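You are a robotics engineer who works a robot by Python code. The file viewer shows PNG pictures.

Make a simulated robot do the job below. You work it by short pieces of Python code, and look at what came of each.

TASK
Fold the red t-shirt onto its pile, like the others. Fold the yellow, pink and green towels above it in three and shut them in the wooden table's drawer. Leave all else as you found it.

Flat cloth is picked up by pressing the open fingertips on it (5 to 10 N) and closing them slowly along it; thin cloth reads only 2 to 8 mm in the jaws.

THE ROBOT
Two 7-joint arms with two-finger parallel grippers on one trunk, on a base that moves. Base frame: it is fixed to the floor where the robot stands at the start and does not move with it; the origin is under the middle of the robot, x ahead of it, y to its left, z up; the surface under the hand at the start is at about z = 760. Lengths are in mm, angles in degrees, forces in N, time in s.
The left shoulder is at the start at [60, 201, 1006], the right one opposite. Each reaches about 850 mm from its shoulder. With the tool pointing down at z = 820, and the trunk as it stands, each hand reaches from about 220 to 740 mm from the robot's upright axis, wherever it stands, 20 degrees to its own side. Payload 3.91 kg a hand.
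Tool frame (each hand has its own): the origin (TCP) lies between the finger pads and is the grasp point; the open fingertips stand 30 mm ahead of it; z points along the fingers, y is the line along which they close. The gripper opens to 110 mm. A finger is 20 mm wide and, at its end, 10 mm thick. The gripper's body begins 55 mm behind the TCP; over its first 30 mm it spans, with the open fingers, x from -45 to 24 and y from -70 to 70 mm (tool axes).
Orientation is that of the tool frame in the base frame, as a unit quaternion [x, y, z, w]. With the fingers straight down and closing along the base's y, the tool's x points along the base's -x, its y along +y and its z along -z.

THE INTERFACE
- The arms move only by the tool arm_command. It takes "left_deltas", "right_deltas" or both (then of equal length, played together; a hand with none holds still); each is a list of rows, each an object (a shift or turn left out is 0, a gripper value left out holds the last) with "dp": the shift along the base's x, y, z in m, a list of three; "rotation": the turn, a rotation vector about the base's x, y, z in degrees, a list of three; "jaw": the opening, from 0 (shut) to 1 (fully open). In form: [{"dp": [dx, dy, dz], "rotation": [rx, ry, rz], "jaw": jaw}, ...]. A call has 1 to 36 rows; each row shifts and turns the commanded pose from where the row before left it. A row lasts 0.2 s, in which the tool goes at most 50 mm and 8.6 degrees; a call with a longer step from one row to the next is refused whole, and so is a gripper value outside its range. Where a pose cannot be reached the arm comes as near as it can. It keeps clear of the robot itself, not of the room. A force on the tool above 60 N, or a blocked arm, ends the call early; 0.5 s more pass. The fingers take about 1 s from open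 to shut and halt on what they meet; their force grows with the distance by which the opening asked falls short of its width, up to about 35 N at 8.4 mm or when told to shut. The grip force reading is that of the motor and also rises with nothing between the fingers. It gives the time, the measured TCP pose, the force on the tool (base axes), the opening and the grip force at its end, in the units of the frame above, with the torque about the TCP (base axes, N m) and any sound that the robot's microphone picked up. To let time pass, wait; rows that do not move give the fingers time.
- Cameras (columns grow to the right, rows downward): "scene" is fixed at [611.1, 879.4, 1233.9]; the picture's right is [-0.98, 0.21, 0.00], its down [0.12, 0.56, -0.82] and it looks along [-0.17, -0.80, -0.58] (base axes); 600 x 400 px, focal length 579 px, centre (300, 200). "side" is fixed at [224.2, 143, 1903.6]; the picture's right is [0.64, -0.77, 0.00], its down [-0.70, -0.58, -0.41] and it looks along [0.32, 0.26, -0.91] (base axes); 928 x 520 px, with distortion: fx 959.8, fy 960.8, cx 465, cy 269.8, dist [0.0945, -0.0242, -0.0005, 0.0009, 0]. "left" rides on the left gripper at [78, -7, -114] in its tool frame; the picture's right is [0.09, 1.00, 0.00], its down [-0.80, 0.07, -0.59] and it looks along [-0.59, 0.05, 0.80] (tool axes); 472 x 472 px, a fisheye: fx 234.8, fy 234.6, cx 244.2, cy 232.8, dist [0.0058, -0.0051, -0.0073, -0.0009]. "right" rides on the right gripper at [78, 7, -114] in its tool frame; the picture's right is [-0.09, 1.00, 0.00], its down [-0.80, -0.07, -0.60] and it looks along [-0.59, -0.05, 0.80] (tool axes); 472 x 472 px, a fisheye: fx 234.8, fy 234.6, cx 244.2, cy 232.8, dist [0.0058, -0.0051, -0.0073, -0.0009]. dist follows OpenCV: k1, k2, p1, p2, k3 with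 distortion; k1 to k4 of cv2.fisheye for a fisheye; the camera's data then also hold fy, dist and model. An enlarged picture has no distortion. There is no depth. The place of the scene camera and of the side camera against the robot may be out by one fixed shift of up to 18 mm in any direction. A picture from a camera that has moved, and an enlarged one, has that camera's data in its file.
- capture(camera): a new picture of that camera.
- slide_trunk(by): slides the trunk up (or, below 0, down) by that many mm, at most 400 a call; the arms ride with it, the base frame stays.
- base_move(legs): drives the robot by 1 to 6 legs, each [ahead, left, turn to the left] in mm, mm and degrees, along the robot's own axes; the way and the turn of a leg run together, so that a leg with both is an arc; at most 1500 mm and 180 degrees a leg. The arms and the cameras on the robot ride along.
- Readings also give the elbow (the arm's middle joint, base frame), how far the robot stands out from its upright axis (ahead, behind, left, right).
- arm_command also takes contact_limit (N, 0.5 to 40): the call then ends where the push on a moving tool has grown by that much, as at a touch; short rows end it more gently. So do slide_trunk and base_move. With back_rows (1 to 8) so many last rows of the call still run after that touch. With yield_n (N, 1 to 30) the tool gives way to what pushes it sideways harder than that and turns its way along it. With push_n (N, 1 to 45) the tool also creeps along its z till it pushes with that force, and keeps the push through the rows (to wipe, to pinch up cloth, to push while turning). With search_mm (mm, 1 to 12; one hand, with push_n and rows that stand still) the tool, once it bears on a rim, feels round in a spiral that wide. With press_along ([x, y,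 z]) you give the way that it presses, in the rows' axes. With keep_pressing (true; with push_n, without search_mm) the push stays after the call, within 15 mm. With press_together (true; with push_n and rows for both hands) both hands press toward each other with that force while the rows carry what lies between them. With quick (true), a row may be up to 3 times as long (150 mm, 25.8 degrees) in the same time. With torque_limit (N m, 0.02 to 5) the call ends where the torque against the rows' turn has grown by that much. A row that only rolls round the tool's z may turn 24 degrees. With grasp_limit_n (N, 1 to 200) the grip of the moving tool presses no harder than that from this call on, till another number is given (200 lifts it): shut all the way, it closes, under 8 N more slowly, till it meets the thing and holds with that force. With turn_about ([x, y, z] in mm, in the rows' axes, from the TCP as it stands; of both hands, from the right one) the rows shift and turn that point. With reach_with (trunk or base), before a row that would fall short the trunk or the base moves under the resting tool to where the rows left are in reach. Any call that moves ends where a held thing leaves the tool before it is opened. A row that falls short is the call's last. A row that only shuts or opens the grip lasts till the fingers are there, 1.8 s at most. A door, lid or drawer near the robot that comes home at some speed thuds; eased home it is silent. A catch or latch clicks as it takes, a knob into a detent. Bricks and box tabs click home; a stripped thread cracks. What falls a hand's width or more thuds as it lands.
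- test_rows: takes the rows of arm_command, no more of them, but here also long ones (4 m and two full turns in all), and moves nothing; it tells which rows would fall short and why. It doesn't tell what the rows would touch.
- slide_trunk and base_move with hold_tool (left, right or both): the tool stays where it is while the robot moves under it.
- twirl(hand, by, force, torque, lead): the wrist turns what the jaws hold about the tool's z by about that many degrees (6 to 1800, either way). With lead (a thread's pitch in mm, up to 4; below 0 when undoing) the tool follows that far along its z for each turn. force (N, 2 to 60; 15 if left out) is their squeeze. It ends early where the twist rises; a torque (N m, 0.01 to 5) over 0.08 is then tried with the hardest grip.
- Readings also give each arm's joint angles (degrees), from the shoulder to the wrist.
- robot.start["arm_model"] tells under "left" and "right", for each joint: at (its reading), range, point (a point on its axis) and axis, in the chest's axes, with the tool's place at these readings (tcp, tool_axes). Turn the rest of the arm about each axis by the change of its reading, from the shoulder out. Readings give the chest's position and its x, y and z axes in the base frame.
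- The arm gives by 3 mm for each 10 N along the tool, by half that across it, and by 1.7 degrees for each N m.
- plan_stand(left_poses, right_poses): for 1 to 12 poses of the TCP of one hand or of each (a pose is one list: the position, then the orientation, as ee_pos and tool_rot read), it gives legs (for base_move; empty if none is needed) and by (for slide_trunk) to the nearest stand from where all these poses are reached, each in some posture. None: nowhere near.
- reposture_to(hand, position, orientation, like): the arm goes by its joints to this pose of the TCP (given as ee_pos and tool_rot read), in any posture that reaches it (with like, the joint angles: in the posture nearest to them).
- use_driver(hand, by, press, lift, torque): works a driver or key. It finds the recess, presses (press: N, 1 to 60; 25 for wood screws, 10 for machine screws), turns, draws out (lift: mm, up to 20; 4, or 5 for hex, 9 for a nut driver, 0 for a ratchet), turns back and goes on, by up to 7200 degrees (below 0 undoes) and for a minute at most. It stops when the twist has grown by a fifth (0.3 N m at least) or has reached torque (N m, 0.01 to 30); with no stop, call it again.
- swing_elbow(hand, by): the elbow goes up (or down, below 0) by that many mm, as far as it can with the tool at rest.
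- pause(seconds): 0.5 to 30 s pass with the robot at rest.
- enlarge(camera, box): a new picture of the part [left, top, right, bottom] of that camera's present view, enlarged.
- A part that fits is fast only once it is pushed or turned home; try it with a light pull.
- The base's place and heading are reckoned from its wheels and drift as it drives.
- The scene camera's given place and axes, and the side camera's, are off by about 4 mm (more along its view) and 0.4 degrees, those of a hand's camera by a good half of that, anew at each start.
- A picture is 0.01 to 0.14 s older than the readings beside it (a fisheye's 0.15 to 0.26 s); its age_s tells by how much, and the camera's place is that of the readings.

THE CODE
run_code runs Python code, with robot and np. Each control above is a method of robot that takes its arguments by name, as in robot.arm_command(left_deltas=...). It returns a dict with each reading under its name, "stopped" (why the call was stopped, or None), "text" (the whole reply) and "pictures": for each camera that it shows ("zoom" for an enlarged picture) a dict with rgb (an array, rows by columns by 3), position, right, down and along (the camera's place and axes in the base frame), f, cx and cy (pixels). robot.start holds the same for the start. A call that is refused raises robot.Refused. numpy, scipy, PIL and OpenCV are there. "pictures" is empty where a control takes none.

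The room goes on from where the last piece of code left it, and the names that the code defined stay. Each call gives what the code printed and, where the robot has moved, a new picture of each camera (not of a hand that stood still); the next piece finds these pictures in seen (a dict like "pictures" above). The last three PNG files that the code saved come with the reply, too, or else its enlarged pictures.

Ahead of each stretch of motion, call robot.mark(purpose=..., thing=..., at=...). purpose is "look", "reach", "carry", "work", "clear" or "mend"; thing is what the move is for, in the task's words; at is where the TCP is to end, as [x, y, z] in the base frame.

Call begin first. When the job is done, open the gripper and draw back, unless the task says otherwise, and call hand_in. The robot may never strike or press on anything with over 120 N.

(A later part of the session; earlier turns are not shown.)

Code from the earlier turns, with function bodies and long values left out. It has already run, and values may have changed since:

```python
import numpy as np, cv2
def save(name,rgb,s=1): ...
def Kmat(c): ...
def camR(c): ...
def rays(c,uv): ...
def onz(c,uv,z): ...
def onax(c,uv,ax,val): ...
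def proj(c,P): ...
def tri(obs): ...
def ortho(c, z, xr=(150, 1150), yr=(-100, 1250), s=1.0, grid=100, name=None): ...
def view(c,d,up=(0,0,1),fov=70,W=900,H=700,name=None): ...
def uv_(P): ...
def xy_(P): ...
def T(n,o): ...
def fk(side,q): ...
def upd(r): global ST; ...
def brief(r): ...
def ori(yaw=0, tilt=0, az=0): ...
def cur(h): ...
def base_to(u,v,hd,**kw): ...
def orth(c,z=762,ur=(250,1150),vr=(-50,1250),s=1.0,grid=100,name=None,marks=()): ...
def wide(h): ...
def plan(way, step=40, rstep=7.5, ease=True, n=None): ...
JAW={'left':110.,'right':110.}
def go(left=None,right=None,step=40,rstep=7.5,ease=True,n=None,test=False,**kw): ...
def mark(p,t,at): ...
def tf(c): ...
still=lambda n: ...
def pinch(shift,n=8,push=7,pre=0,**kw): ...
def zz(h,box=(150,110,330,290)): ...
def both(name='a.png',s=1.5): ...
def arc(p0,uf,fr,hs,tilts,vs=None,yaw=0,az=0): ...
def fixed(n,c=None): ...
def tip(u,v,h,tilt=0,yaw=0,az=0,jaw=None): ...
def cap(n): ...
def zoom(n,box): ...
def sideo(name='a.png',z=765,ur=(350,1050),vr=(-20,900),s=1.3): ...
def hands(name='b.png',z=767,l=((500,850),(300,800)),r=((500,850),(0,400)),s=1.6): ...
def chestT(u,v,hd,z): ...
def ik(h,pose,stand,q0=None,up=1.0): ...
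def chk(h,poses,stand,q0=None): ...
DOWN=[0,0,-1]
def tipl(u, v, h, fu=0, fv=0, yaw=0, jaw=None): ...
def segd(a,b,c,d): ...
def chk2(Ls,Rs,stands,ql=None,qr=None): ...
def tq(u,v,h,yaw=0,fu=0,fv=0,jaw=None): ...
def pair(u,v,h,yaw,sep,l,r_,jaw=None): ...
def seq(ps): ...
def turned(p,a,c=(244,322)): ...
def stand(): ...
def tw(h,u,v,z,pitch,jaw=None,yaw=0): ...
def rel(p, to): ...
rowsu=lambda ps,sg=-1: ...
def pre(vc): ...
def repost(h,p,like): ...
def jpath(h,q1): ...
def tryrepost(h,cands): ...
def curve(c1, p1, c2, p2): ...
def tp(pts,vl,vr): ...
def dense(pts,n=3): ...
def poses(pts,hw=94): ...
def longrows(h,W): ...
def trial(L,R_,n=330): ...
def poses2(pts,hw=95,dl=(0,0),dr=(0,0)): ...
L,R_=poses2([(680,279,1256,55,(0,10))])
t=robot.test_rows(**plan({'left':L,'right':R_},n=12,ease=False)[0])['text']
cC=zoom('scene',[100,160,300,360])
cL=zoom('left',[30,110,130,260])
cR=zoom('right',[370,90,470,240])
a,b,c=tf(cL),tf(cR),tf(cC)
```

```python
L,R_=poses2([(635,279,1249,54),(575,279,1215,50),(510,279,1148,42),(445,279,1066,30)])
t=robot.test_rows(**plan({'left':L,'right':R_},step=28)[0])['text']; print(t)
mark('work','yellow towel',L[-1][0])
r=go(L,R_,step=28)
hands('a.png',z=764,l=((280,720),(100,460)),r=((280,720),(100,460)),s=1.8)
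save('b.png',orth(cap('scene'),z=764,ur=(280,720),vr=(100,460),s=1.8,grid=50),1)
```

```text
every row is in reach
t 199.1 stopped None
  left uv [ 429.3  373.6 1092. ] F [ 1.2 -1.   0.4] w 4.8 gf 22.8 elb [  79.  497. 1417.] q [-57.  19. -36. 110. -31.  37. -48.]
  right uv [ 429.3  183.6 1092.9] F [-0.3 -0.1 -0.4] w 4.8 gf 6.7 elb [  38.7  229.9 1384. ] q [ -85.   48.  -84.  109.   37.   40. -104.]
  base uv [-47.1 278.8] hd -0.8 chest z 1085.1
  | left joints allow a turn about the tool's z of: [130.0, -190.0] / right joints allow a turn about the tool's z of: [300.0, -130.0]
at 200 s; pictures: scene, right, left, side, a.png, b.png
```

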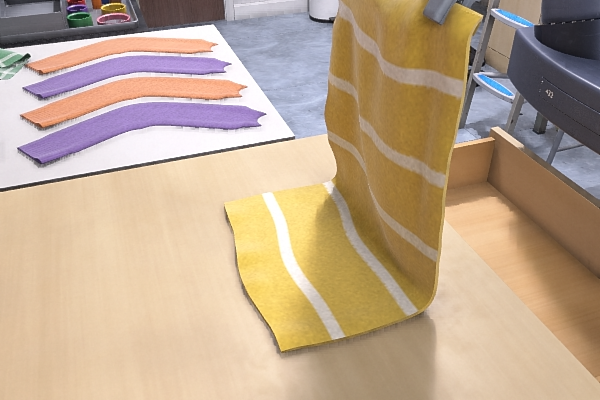

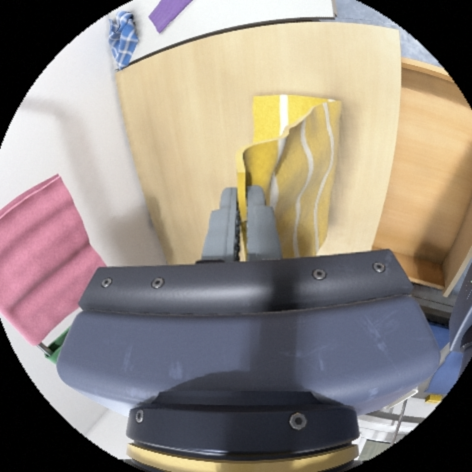

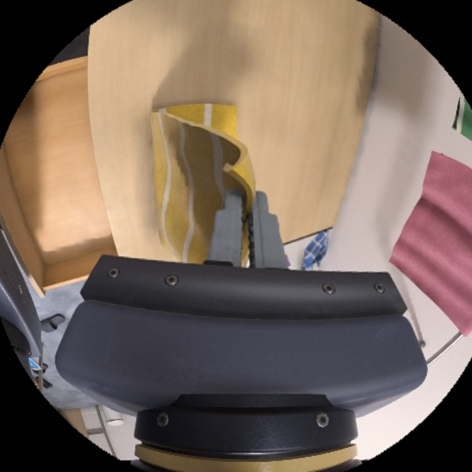

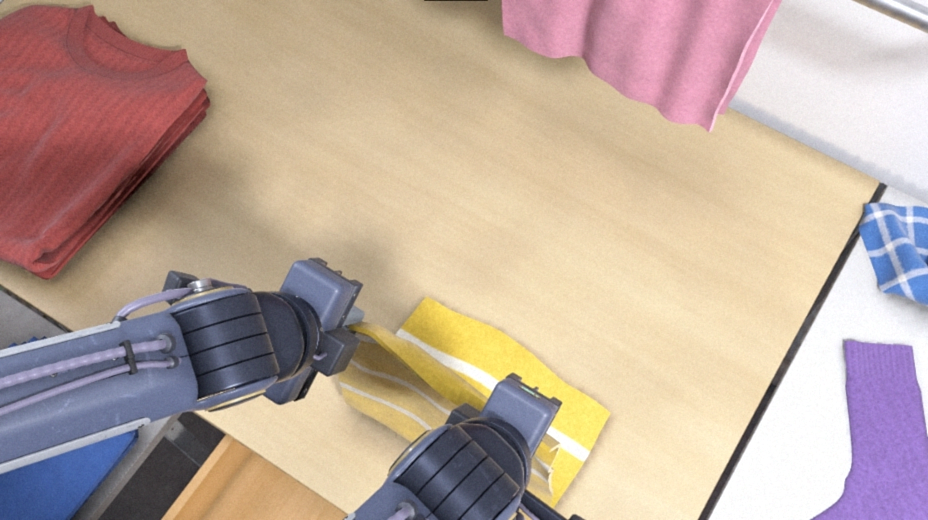

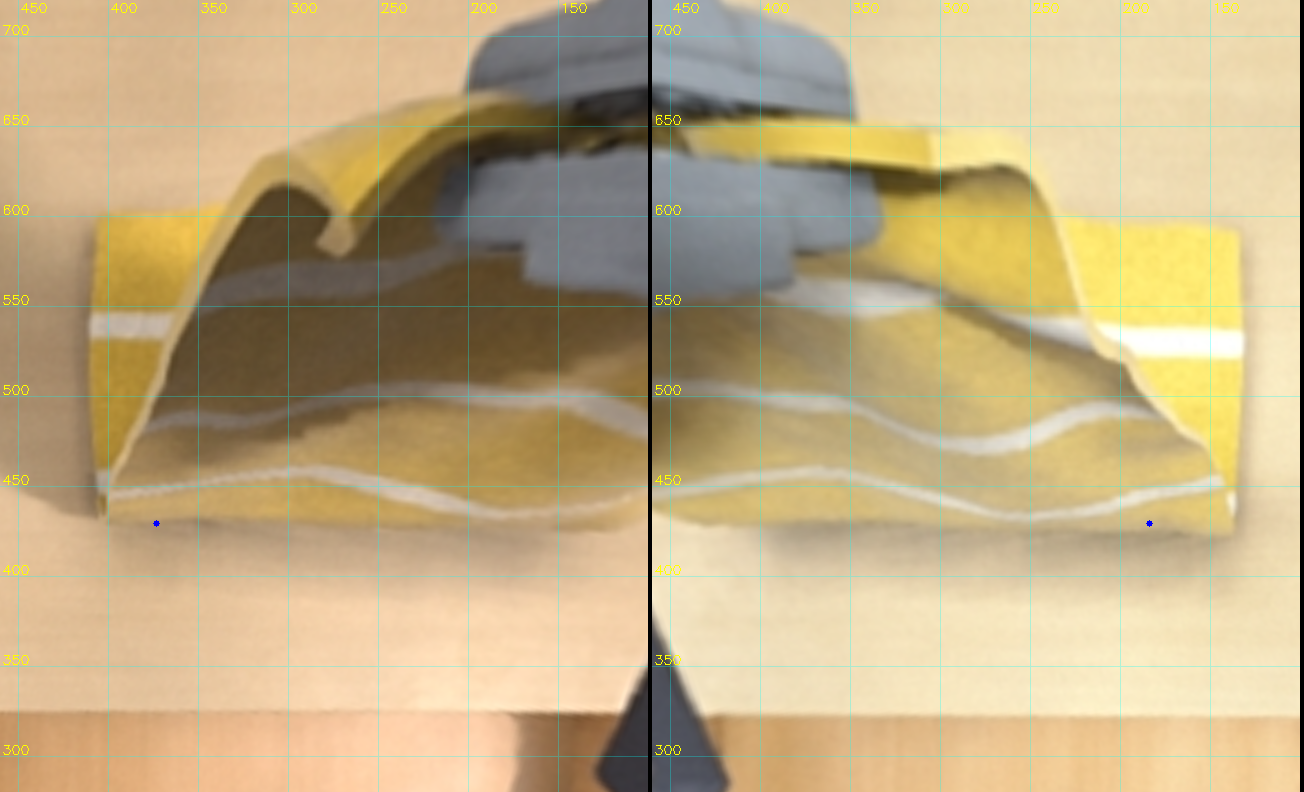

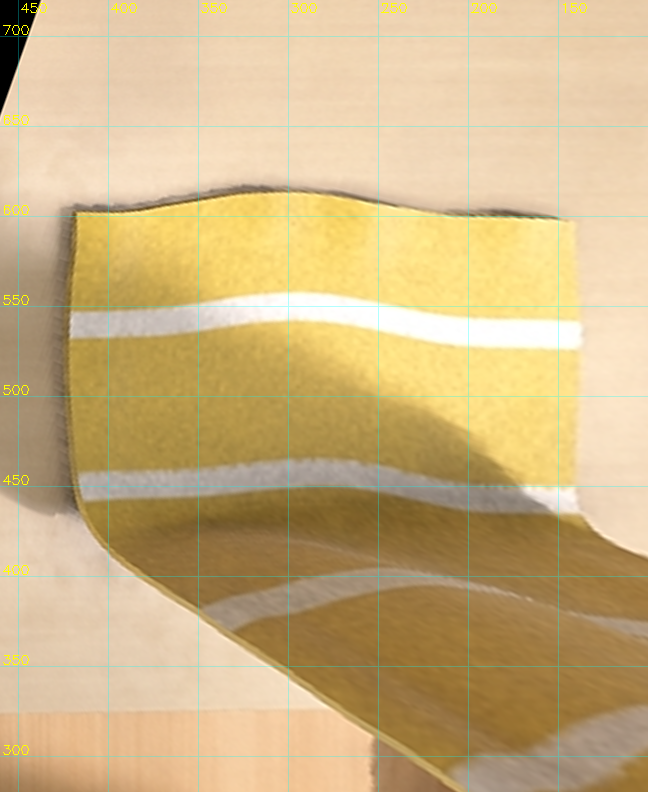

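```python
mark('mend','yellow towel',poses2([(445,279,1042,28)])[0][0][0])
r=go(*poses2([(530,281,1160,42),(590,283,1228,50)]),step=32)
o1=plan(dict(zip(('left','right'),poses2([(602,283,1241,51),(648,283,1240,51)]))),step=8,ease=False,n=7)[0]
r=brief(robot.arm_command(**o1))
save('a.png',cap('scene')['rgb'],1.5)
r=go(*poses2([(642,283,1232,51),(619,283,1219,50),(550,282,1148,42),(445,281,1042,28)]),step=22)
hands('b.png',z=764,l=((280,720),(100,460)),r=((280,720),(100,460)),s=1.8)
save('c.png',orth(cap('scene'),z=764,ur=(280,720),vr=(100,460),s=1.8,grid=50),1)
```

```text
t 201.9 stopped None
  left uv [ 567.8  377.6 1247.5] F [ 1.9 -1.2  0. ] w 4.8 gf 22.4 elb [ 113.7  475.6 1409. ] q [-49.  26. -34.  80. -27.  39. -60.]
  right uv [ 567.   187.2 1247.4] F [ 0.   0.1 -0.4] w 4.8 gf 7.1 elb [  97.8  226.7 1375. ] q [ -72.   50.  -84.   79.   38.   42. -101.]
  base uv [-47.1 278.8] hd -0.8 chest z 1085.1
  | left joints allow a turn about the tool's z of: [120.0, -210.0] / right joints allow a turn about the tool's z of: [290.0, -120.0]
t 203.8 stopped None
  left uv [ 624.3  378.3 1258.1] F [ 1.7 -1.6  0. ] w 4.8 gf 22.7 elb [ 159.9  458.7 1391. ] q [-40.  34. -29.  66. -22.  40. -66.]
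  right uv [ 623.7  188.6 1258.2] F [-0.4  0.1 -0.6] w 4.8 gf 6.4 elb [ 152.5  220.8 1356. ] q [-60.  53. -79.  64.  38.  45. -98.]
  base uv [-47.1 278.8] hd -0.8 chest z 1085.0
  | left joints allow a turn about the tool's z of: [120.0, -210.0] / right joints allow a turn about the tool's z of: [280.0, -110.0]
t 207.4 stopped None
  left uv [ 430.5  375.9 1069.1] F [ 1.5 -1.   0.8] w 4.8 gf 22.9 elb [  90.7  485.5 1415. ] q [-55.  22. -36. 111. -28.  34. -51.]
  right uv [ 430.7  185.7 1068.9] F [-0.1  0.5 -0.2] w 4.8 gf 6.6 elb [  53.1  232.2 1381. ] q [ -82.   49.  -80.  110.   39.   38. -105.]
  base uv [-47.1 278.8] hd -0.8 chest z 1085.2
  | left joints allow a turn about the tool's z of: [140.0, -170.0] / right joints allow a turn about the tool's z of: [300.0, -130.0]
at 208 s; pictures: scene, right, left, side, a.png, b.png, c.png
```

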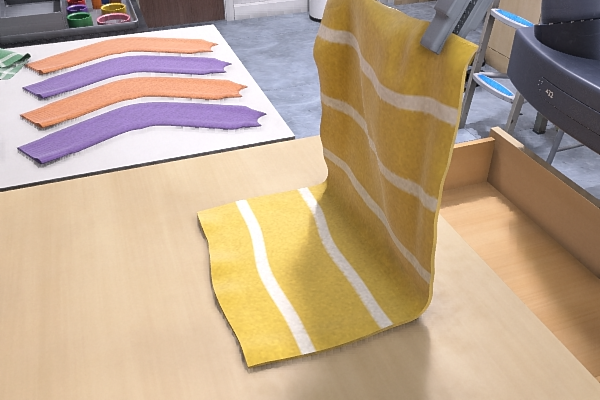

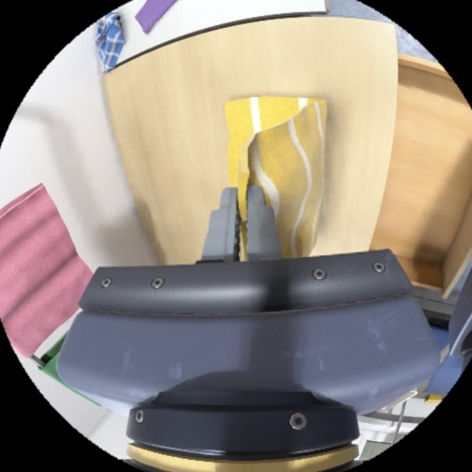

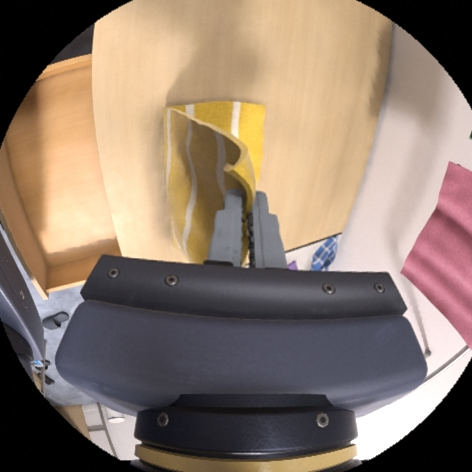

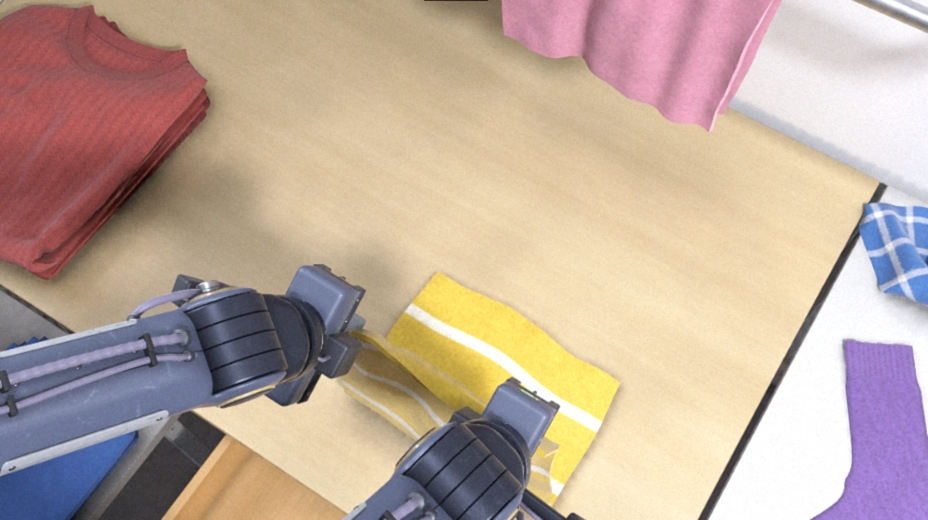

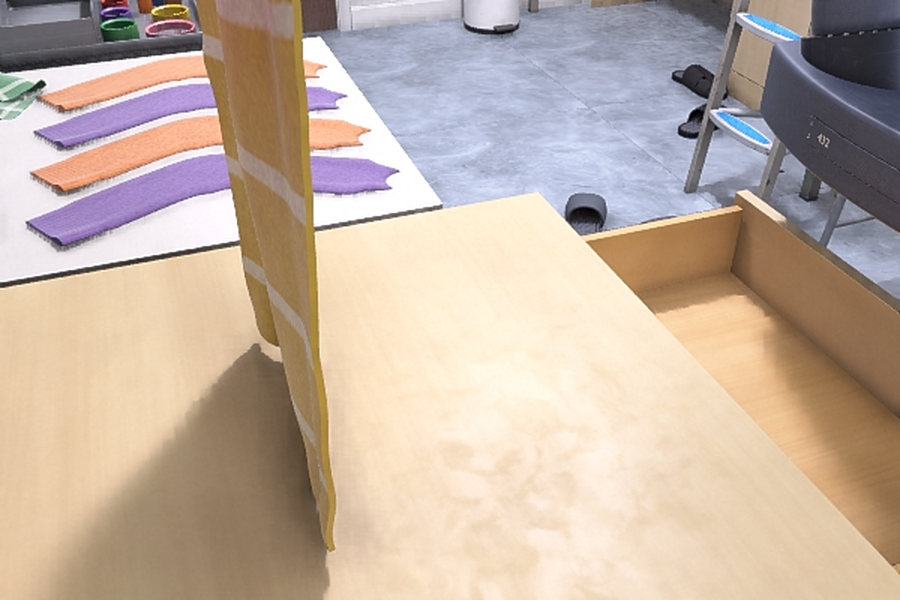

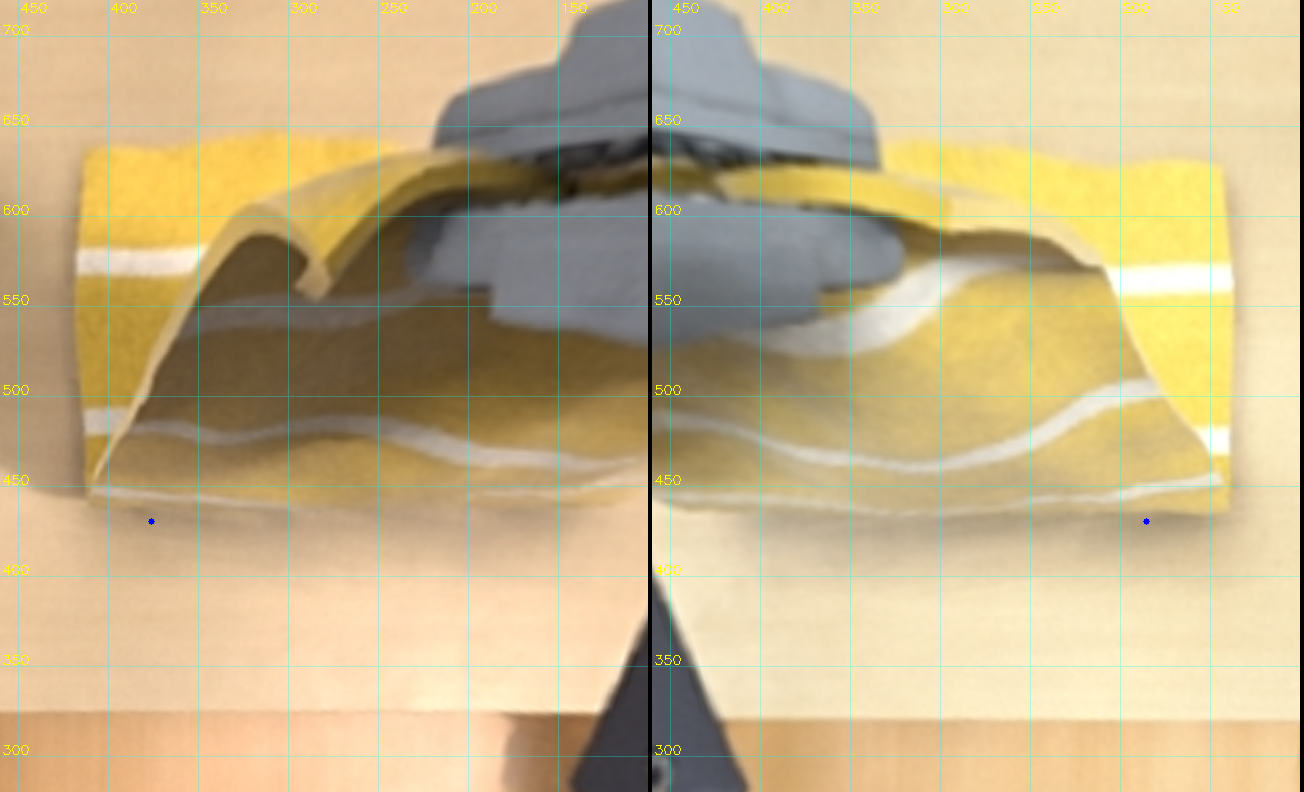

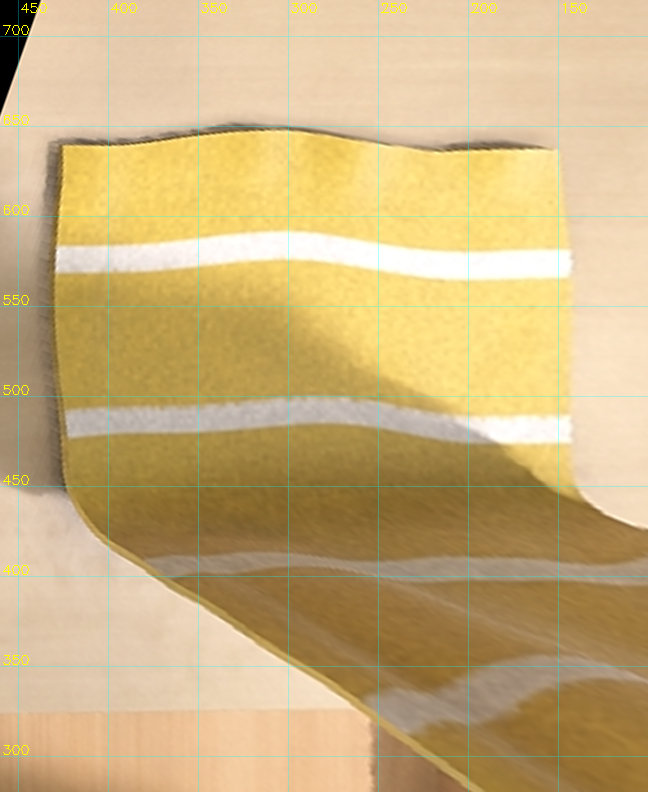

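```python
L,R_=poses2([(370,280,969,16),(302,279,903,2),(300,279,884,-8),(350,279,836,-26),(402,279,792,-41)])
t=robot.test_rows(**plan({'left':L,'right':R_},step=26)[0])['text']; print(t)
if 'every row' in t:
    mark('work','yellow towel',L[-1][0])
    r=go(L,R_,step=26)
    hands('a.png',z=768,l=((250,680),(200,500)),r=((250,680),(60,360)),s=1.8)
    cC=zoom('scene',[180,130,560,400]); save('b.png',cC['rgb'],2)
```

```text
every row is in reach
t 212.5 stopped None
  left uv [421.5 374.4 814.8] F [-1.7  1.9  0.5] w 4.8 gf 22.9 elb [ 337.7  437.6 1188. ] q [-12.  76. -13.  62.   0.  86. -78.]
  right uv [422.4 183.8 814.7] F [-0.3 -0.4 -0.2] w 4.8 gf 7.0 elb [ 309.9  222.4 1160. ] q [-30.  87. -50.  60.  35.  93. -97.]
  base uv [-47.1 278.8] hd -0.8 chest z 1085.1
  | left joints allow a turn about the tool's z of: [120.0, -140.0] / right joints allow a turn about the tool's z of: [280.0, -120.0]
at 213 s; pictures: scene, right, left, side, a.png, b.png
```

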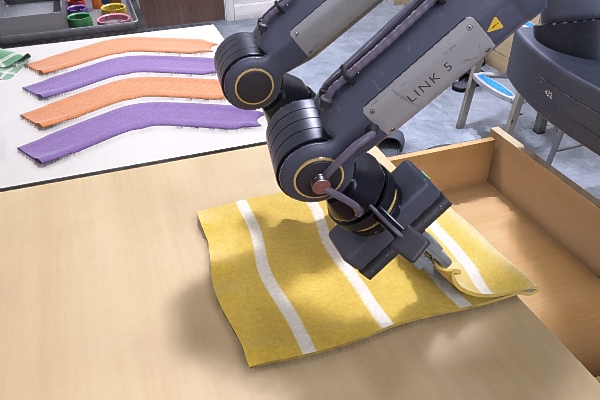

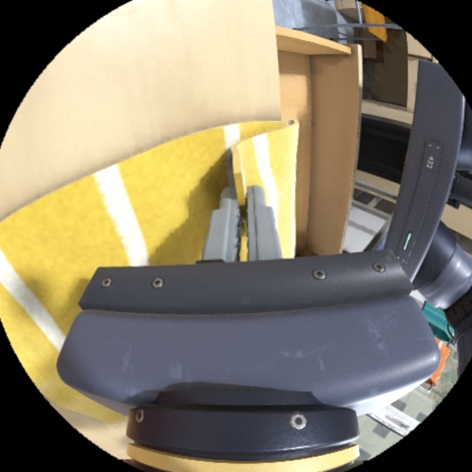

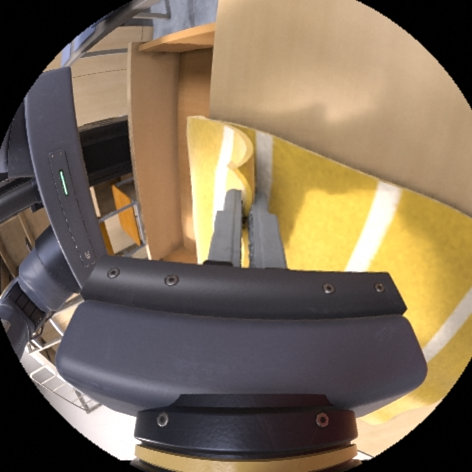

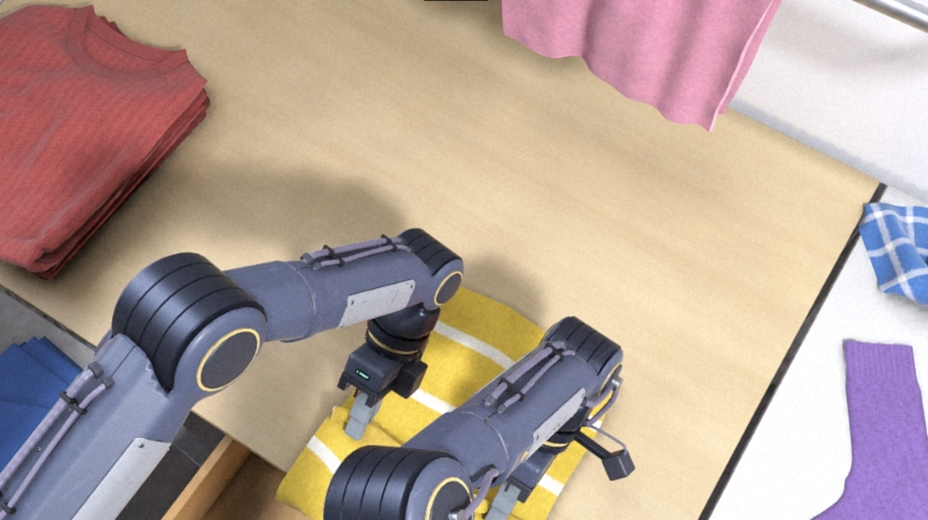

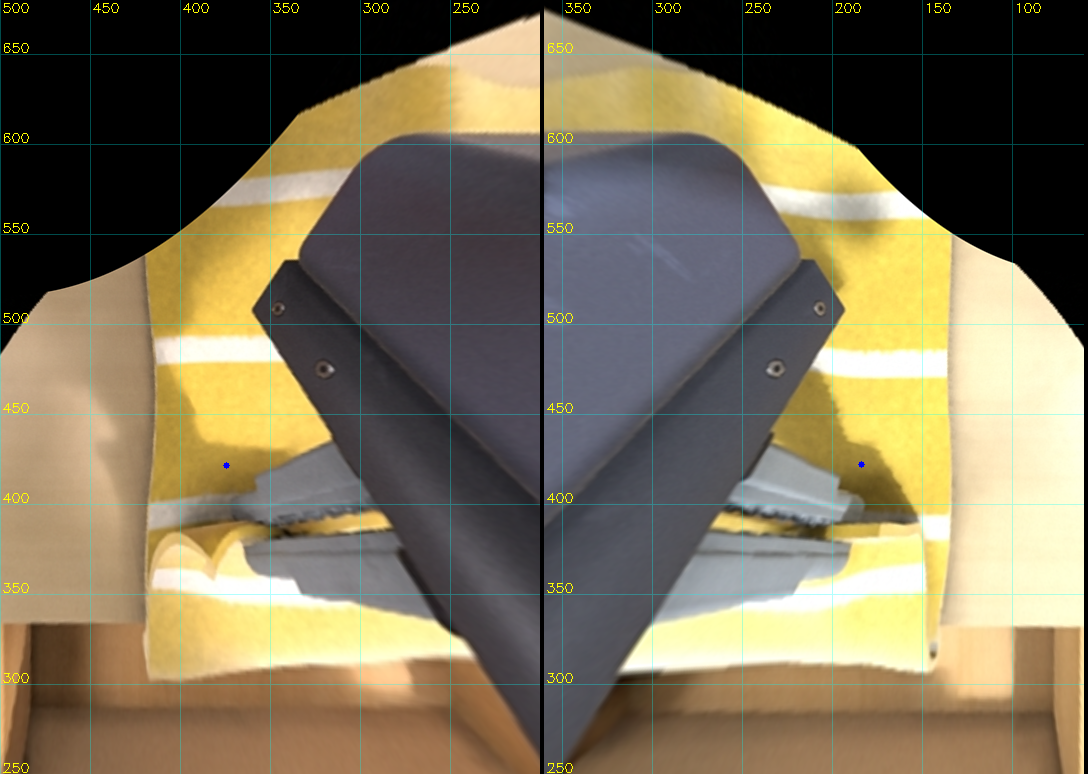

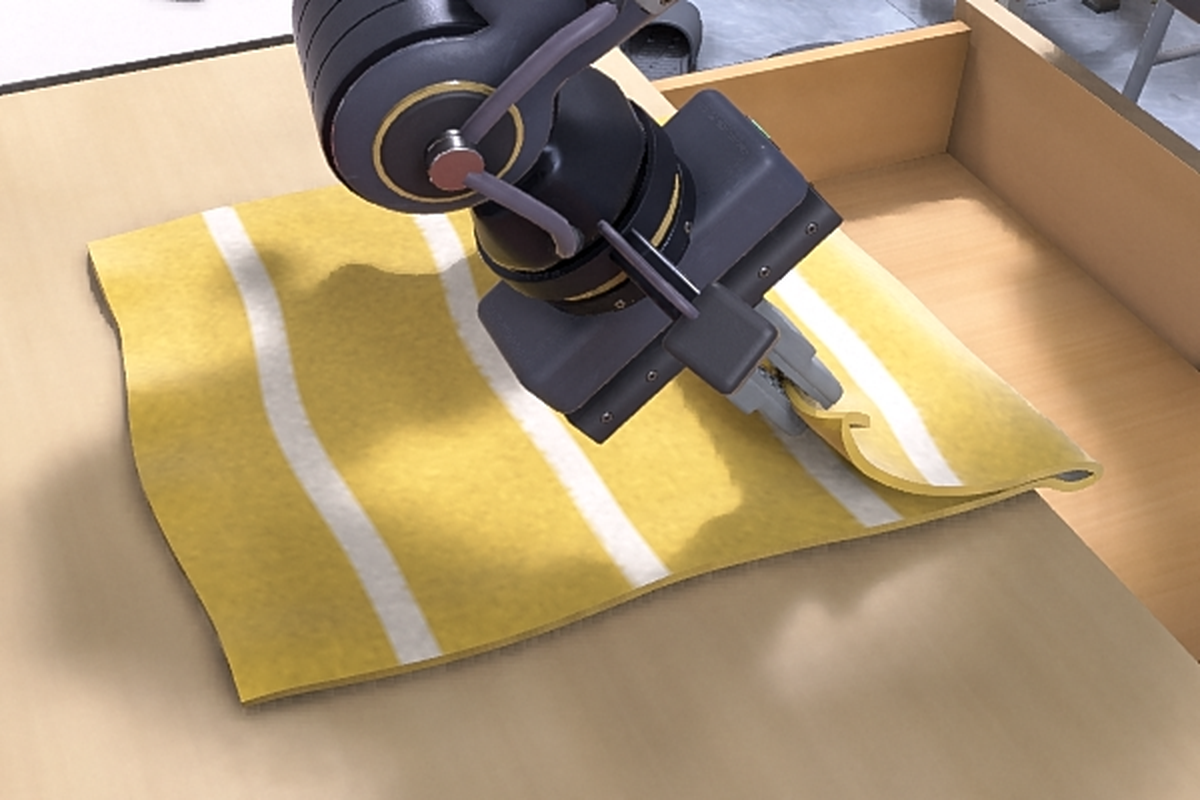

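```python
def W2(u,z,p,j=None,vc=279,hw=95,du=0): return tw('left',u+du/2,vc+hw,z,p,j),tw('right',u-du/2,vc-hw,z,p,j)
def path(lst): 
    P=[W2(*x[:4],**(x[4] if len(x)>4 else {})) for x in lst]; return [p[0] for p in P],[p[1] for p in P]
mark('work','yellow towel',W2(433,779,-43)[0][0])
r=go(*path([(433,779,-43,0)]),step=12)
L,R_=path([(436,781,-43,20),(462,783,-43,20),(500,786,-38,24),(575,800,-16,38),(618,790,-6,40,dict(du=9))])
mark('clear','yellow towel',L[2][0])
out,J=plan({'left':L[:1],'right':R_[:1]},n=3,ease=False)
for k in out: out[k]+=still(1)
r=brief(robot.arm_command(**out)); JAW.update(J)
t=robot.test_rows(**plan({'left':L[1:],'right':R_[1:]},step=24)[0])['text']; print(t)
mark('reach','yellow towel',L[-1][0])
r=go(L[1:],R_[1:],step=24)
hands('a.png',z=765,l=((250,700),(200,500)),r=((250,700),(60,360)),s=1.8)
cC=zoom('scene',[180,130,560,400]); save('b.png',cC['rgb'],2)
```

```text
t 214.0 stopped None
  left uv [454.3 373.7 801.1] F [-1.6  2.   0.4] w 4.8 gf 22.7 elb [ 349.4  434.2 1139. ] q [-10.  84. -12.  46.   0.  95. -79.]
  right uv [453.6 184.3 800.7] F [-0.5 -0.3 -0.2] w 4.8 gf 7.1 elb [ 327.1  199.1 1122. ] q [-23.  92. -49.  46.  34. 100. -93.]
  base uv [-47.1 278.8] hd -0.8 chest z 1085.0
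  | left joints allow a turn about the tool's z of: [110.0, -270.0] / right joints allow a turn about the tool's z of: [270.0, -90.0]
t 215.1 stopped None
  left uv [456.7 374.  802.4] F [-1.5  2.   0.4] w 19.6 gf 0.0 elb [ 349.5  435.1 1138. ] q [ -9.  84. -12.  46.   0.  96. -79.]
  right uv [456.  183.7 802.7] F [-0.2 -0.5 -0.2] w 19.8 gf 0.1 elb [ 328.9  196.9 1117. ] q [-22.  92. -49.  44.  34. 102. -92.]
  base uv [-47.1 278.8] hd -0.8 chest z 1085.0
  | left joints allow a turn about the tool's z of: [100.0, -270.0] / right joints allow a turn about the tool's z of: [270.0, -90.0]
every row is in reach
t 218.1 stopped None
  left uv [624.5 374.  820.5] F [0.1 0.6 0.8] w 39.8 gf 0.0 elb [ 350.6  427.9 1125. ] q [-10.  87. -15.  25.  -5.  77. -80.]
  right uv [617.3 184.1 819.8] F [-0.1  0.1 -0.1] w 38.8 gf 0.0 elb [ 337.2  174.7 1116. ] q [-18.  91. -54.  26.  37.  79. -88.]
  base uv [-47.1 278.8] hd -0.8 chest z 1087.3
  | left joints allow a turn about the tool's z of: [90.0, -260.0] / right joints allow a turn about the tool's z of: [260.0, -90.0]
at 218 s; pictures: scene, right, left, side, a.png, b.png
```

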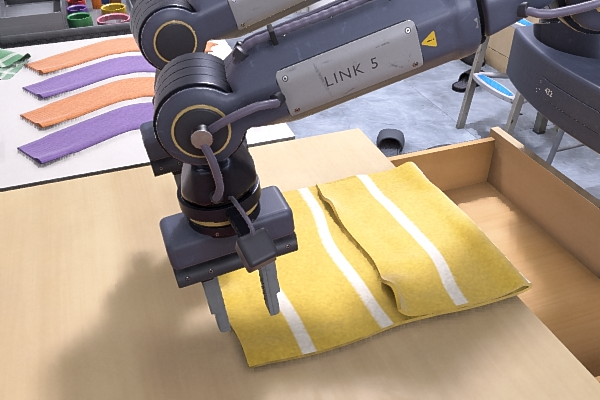

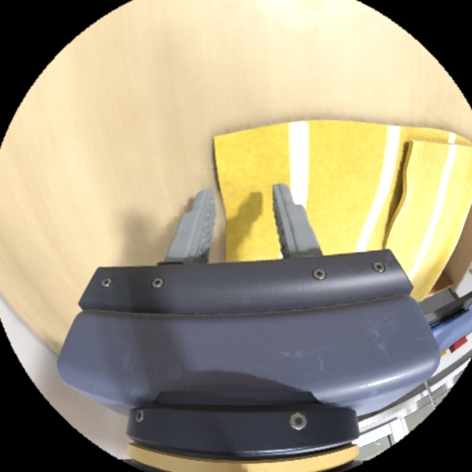

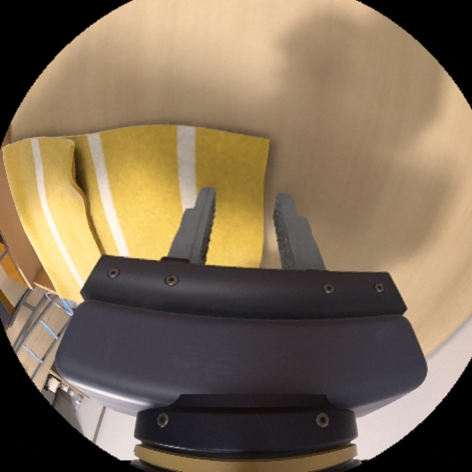

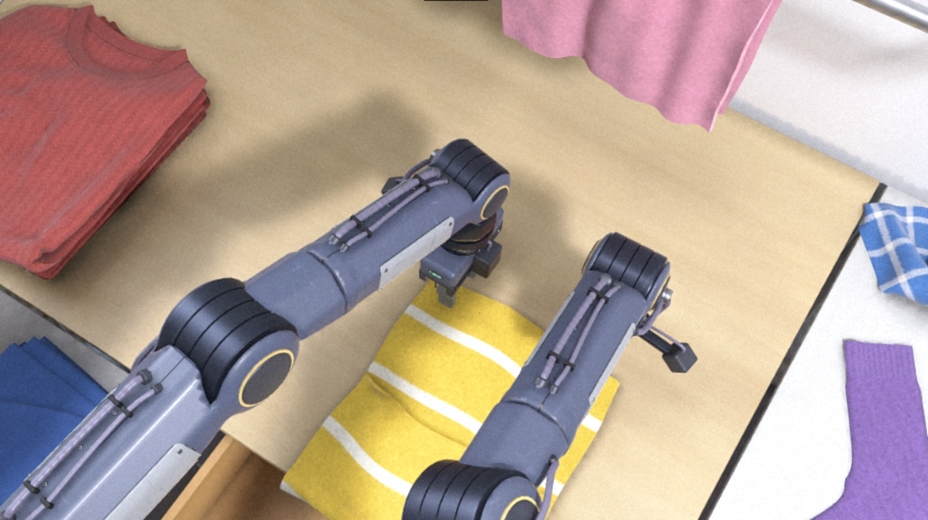

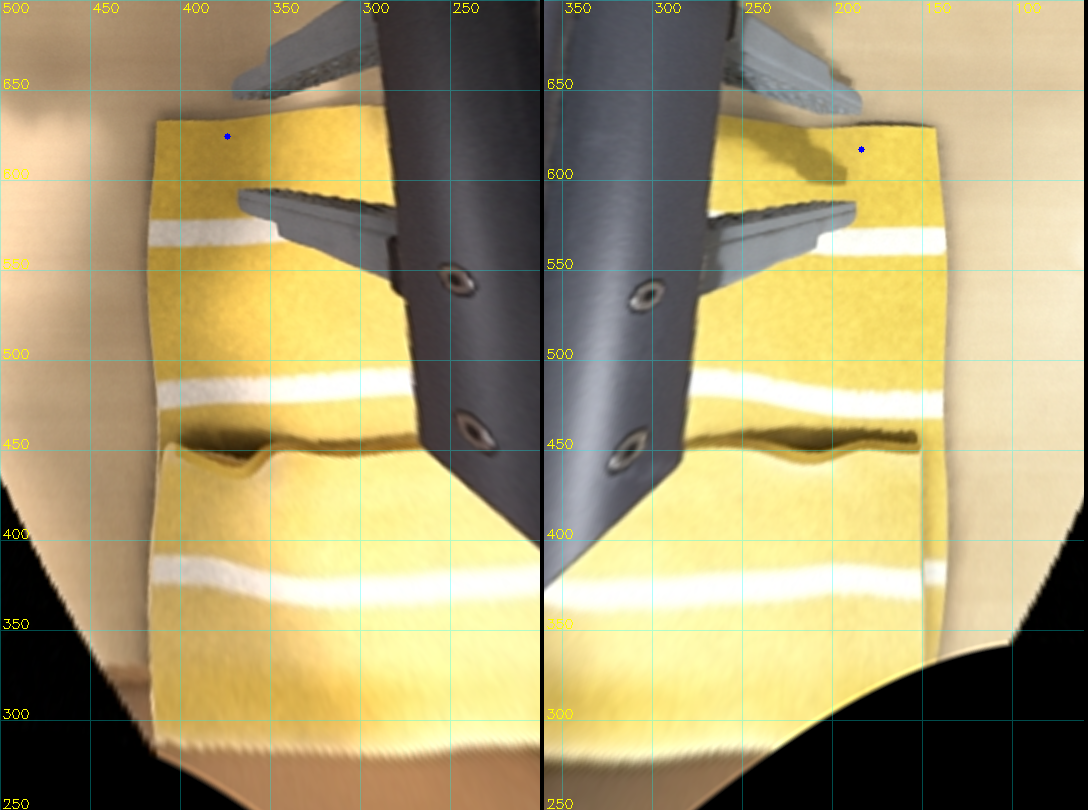

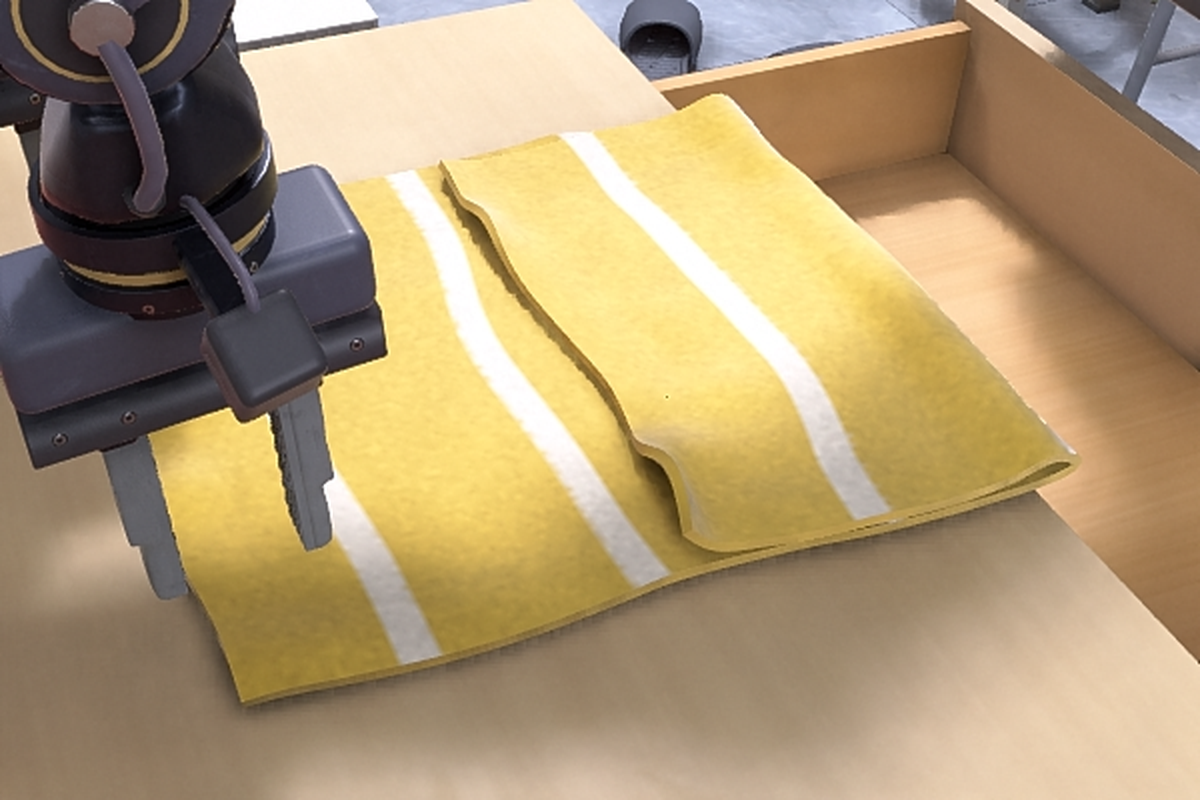

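```python
L,R_=path([(617.5,766.5,-4,36,dict(du=5))])
mark('reach','yellow towel',L[-1][0])
r=go(L,R_,step=9)
r=pinch({'left':(-16,0,0),'right':(-16,0,0)},n=8,push=7,pre=4,press_along=DOWN)
both('a.png',1.8)
```

```text
t 219.4 stopped None
  left uv [622.5 374.8 796.3] F [0.  0.4 0.5] w 36.8 gf 0.1 elb [ 350.7  428.9 1125. ] q [ -9.  87. -15.  30.  -5.  71. -79.]
  right uv [616.6 184.  796.3] F [-0.3 -0.4 -0.1] w 35.6 gf 0.0 elb [ 335.8  179.9 1113. ] q [-19.  92. -53.  30.  37.  73. -89.]
  base uv [-47.1 278.8] hd -0.8 chest z 1087.3
  | left joints allow a turn about the tool's z of: [100.0, -260.0] / right joints allow a turn about the tool's z of: [260.0, -90.0]
t 222.6 stopped None
  left uv [606.9 375.1 793.5] F [2.1 0.  6.6] w 4.2 gf 35.3 elb [ 348.   431.3 1148. ] q [-10.  83. -15.  39.  -5.  65. -79.]
  right uv [601.1 184.8 792.7] F [ 1.2 -0.3  7.1] w 4.2 gf 35.3 elb [ 329.4  192.8 1131. ] q [-22.  90. -52.  39.  37.  68. -92.]
  base uv [-47.1 278.8] hd -0.8 chest z 1087.4
  | left joints allow a turn about the tool's z of: [100.0, -260.0] / right joints allow a turn about the tool's z of: [270.0, -90.0]
at 223 s; pictures: scene, right, left, side, a.png
```

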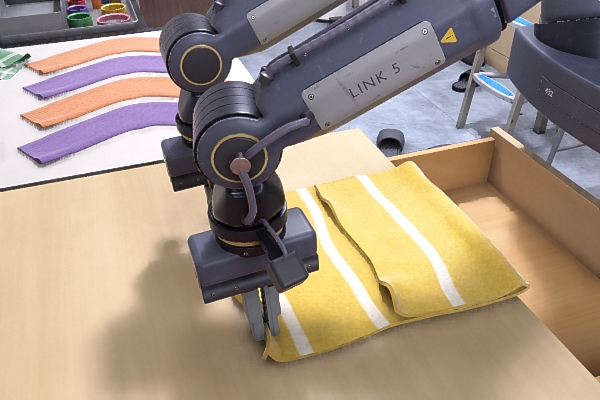

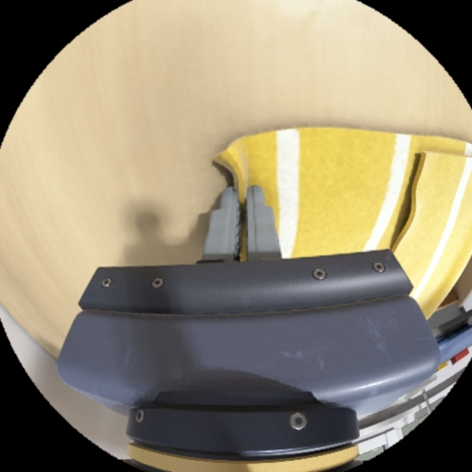

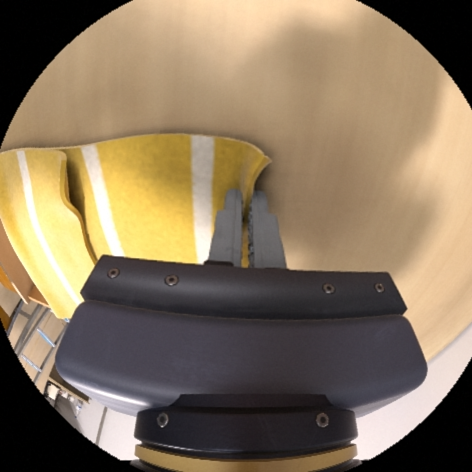

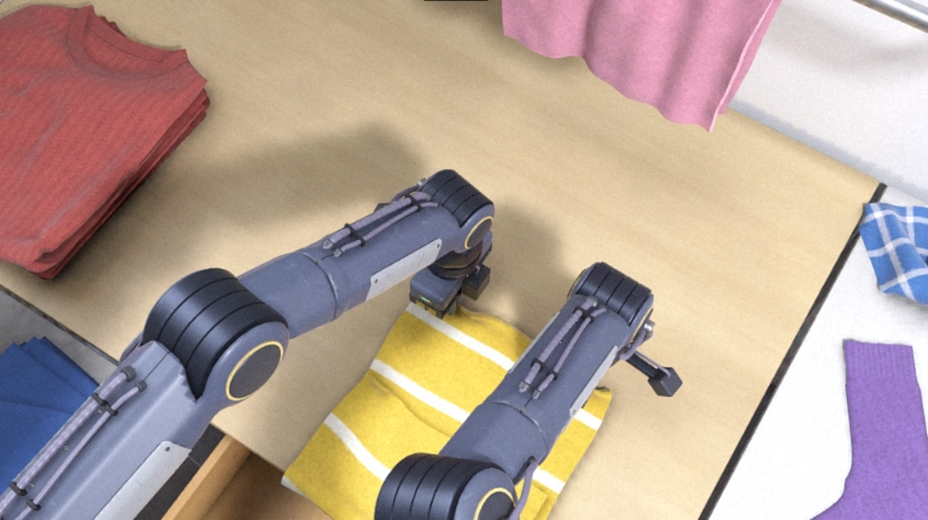

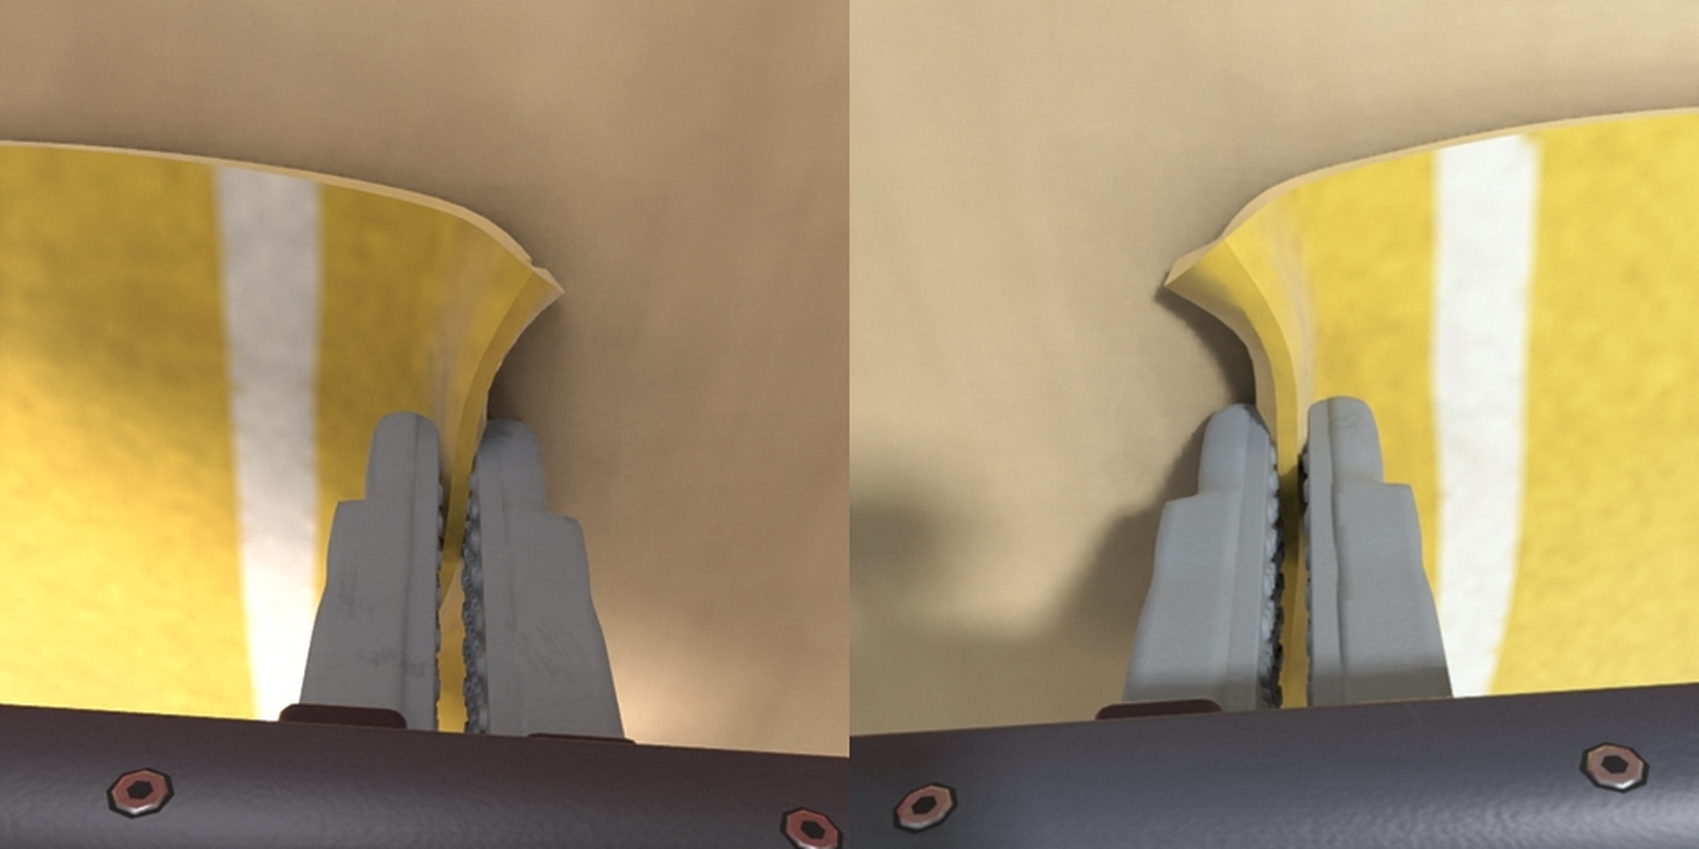

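```python
L,R_=path([(588,785,-6,None,dict(du=5)),(540,830,-4,None,dict(du=4)),(484,884,6,None,dict(du=2)),(456,886,18),(410,842,32),(366,800,42)])
t=robot.test_rows(**plan({'left':L,'right':R_},step=26)[0])['text']; print(t)
if 'every row' in t:
    mark('work','yellow towel',L[-1][0])
    r=go(L,R_,step=26)
    hands('a.png',z=772,l=((250,560),(200,500)),r=((250,560),(60,360)),s=2.2)
    cC=zoom('scene',[260,130,560,350]); save('b.png',cC['rgb'],2)
```

```text
every row is in reach
t 227.2 stopped None
  left uv [346.4 373.4 818.9] F [ 1.7 -1.3  0.6] w 4.0 gf 34.8 elb [ 198.1  247.4 1258. ] q [-56.  76. -36. 136.  11. -45. -55.]
  right uv [345.7 183.5 819.3] F [ 0.   0.3 -0.4] w 4.0 gf 35.0 elb [ 284.3  155.  1274. ] q [-28.  64.  -8. 135.  29. -56. -96.]
  base uv [-47.1 278.8] hd -0.8 chest z 1086.0
  | left joints allow a turn about the tool's z of: [0.0, -360.0] / right joints allow a turn about the tool's z of: [360.0, 0.0]
at 227 s; pictures: scene, right, left, side, a.png, b.png
```

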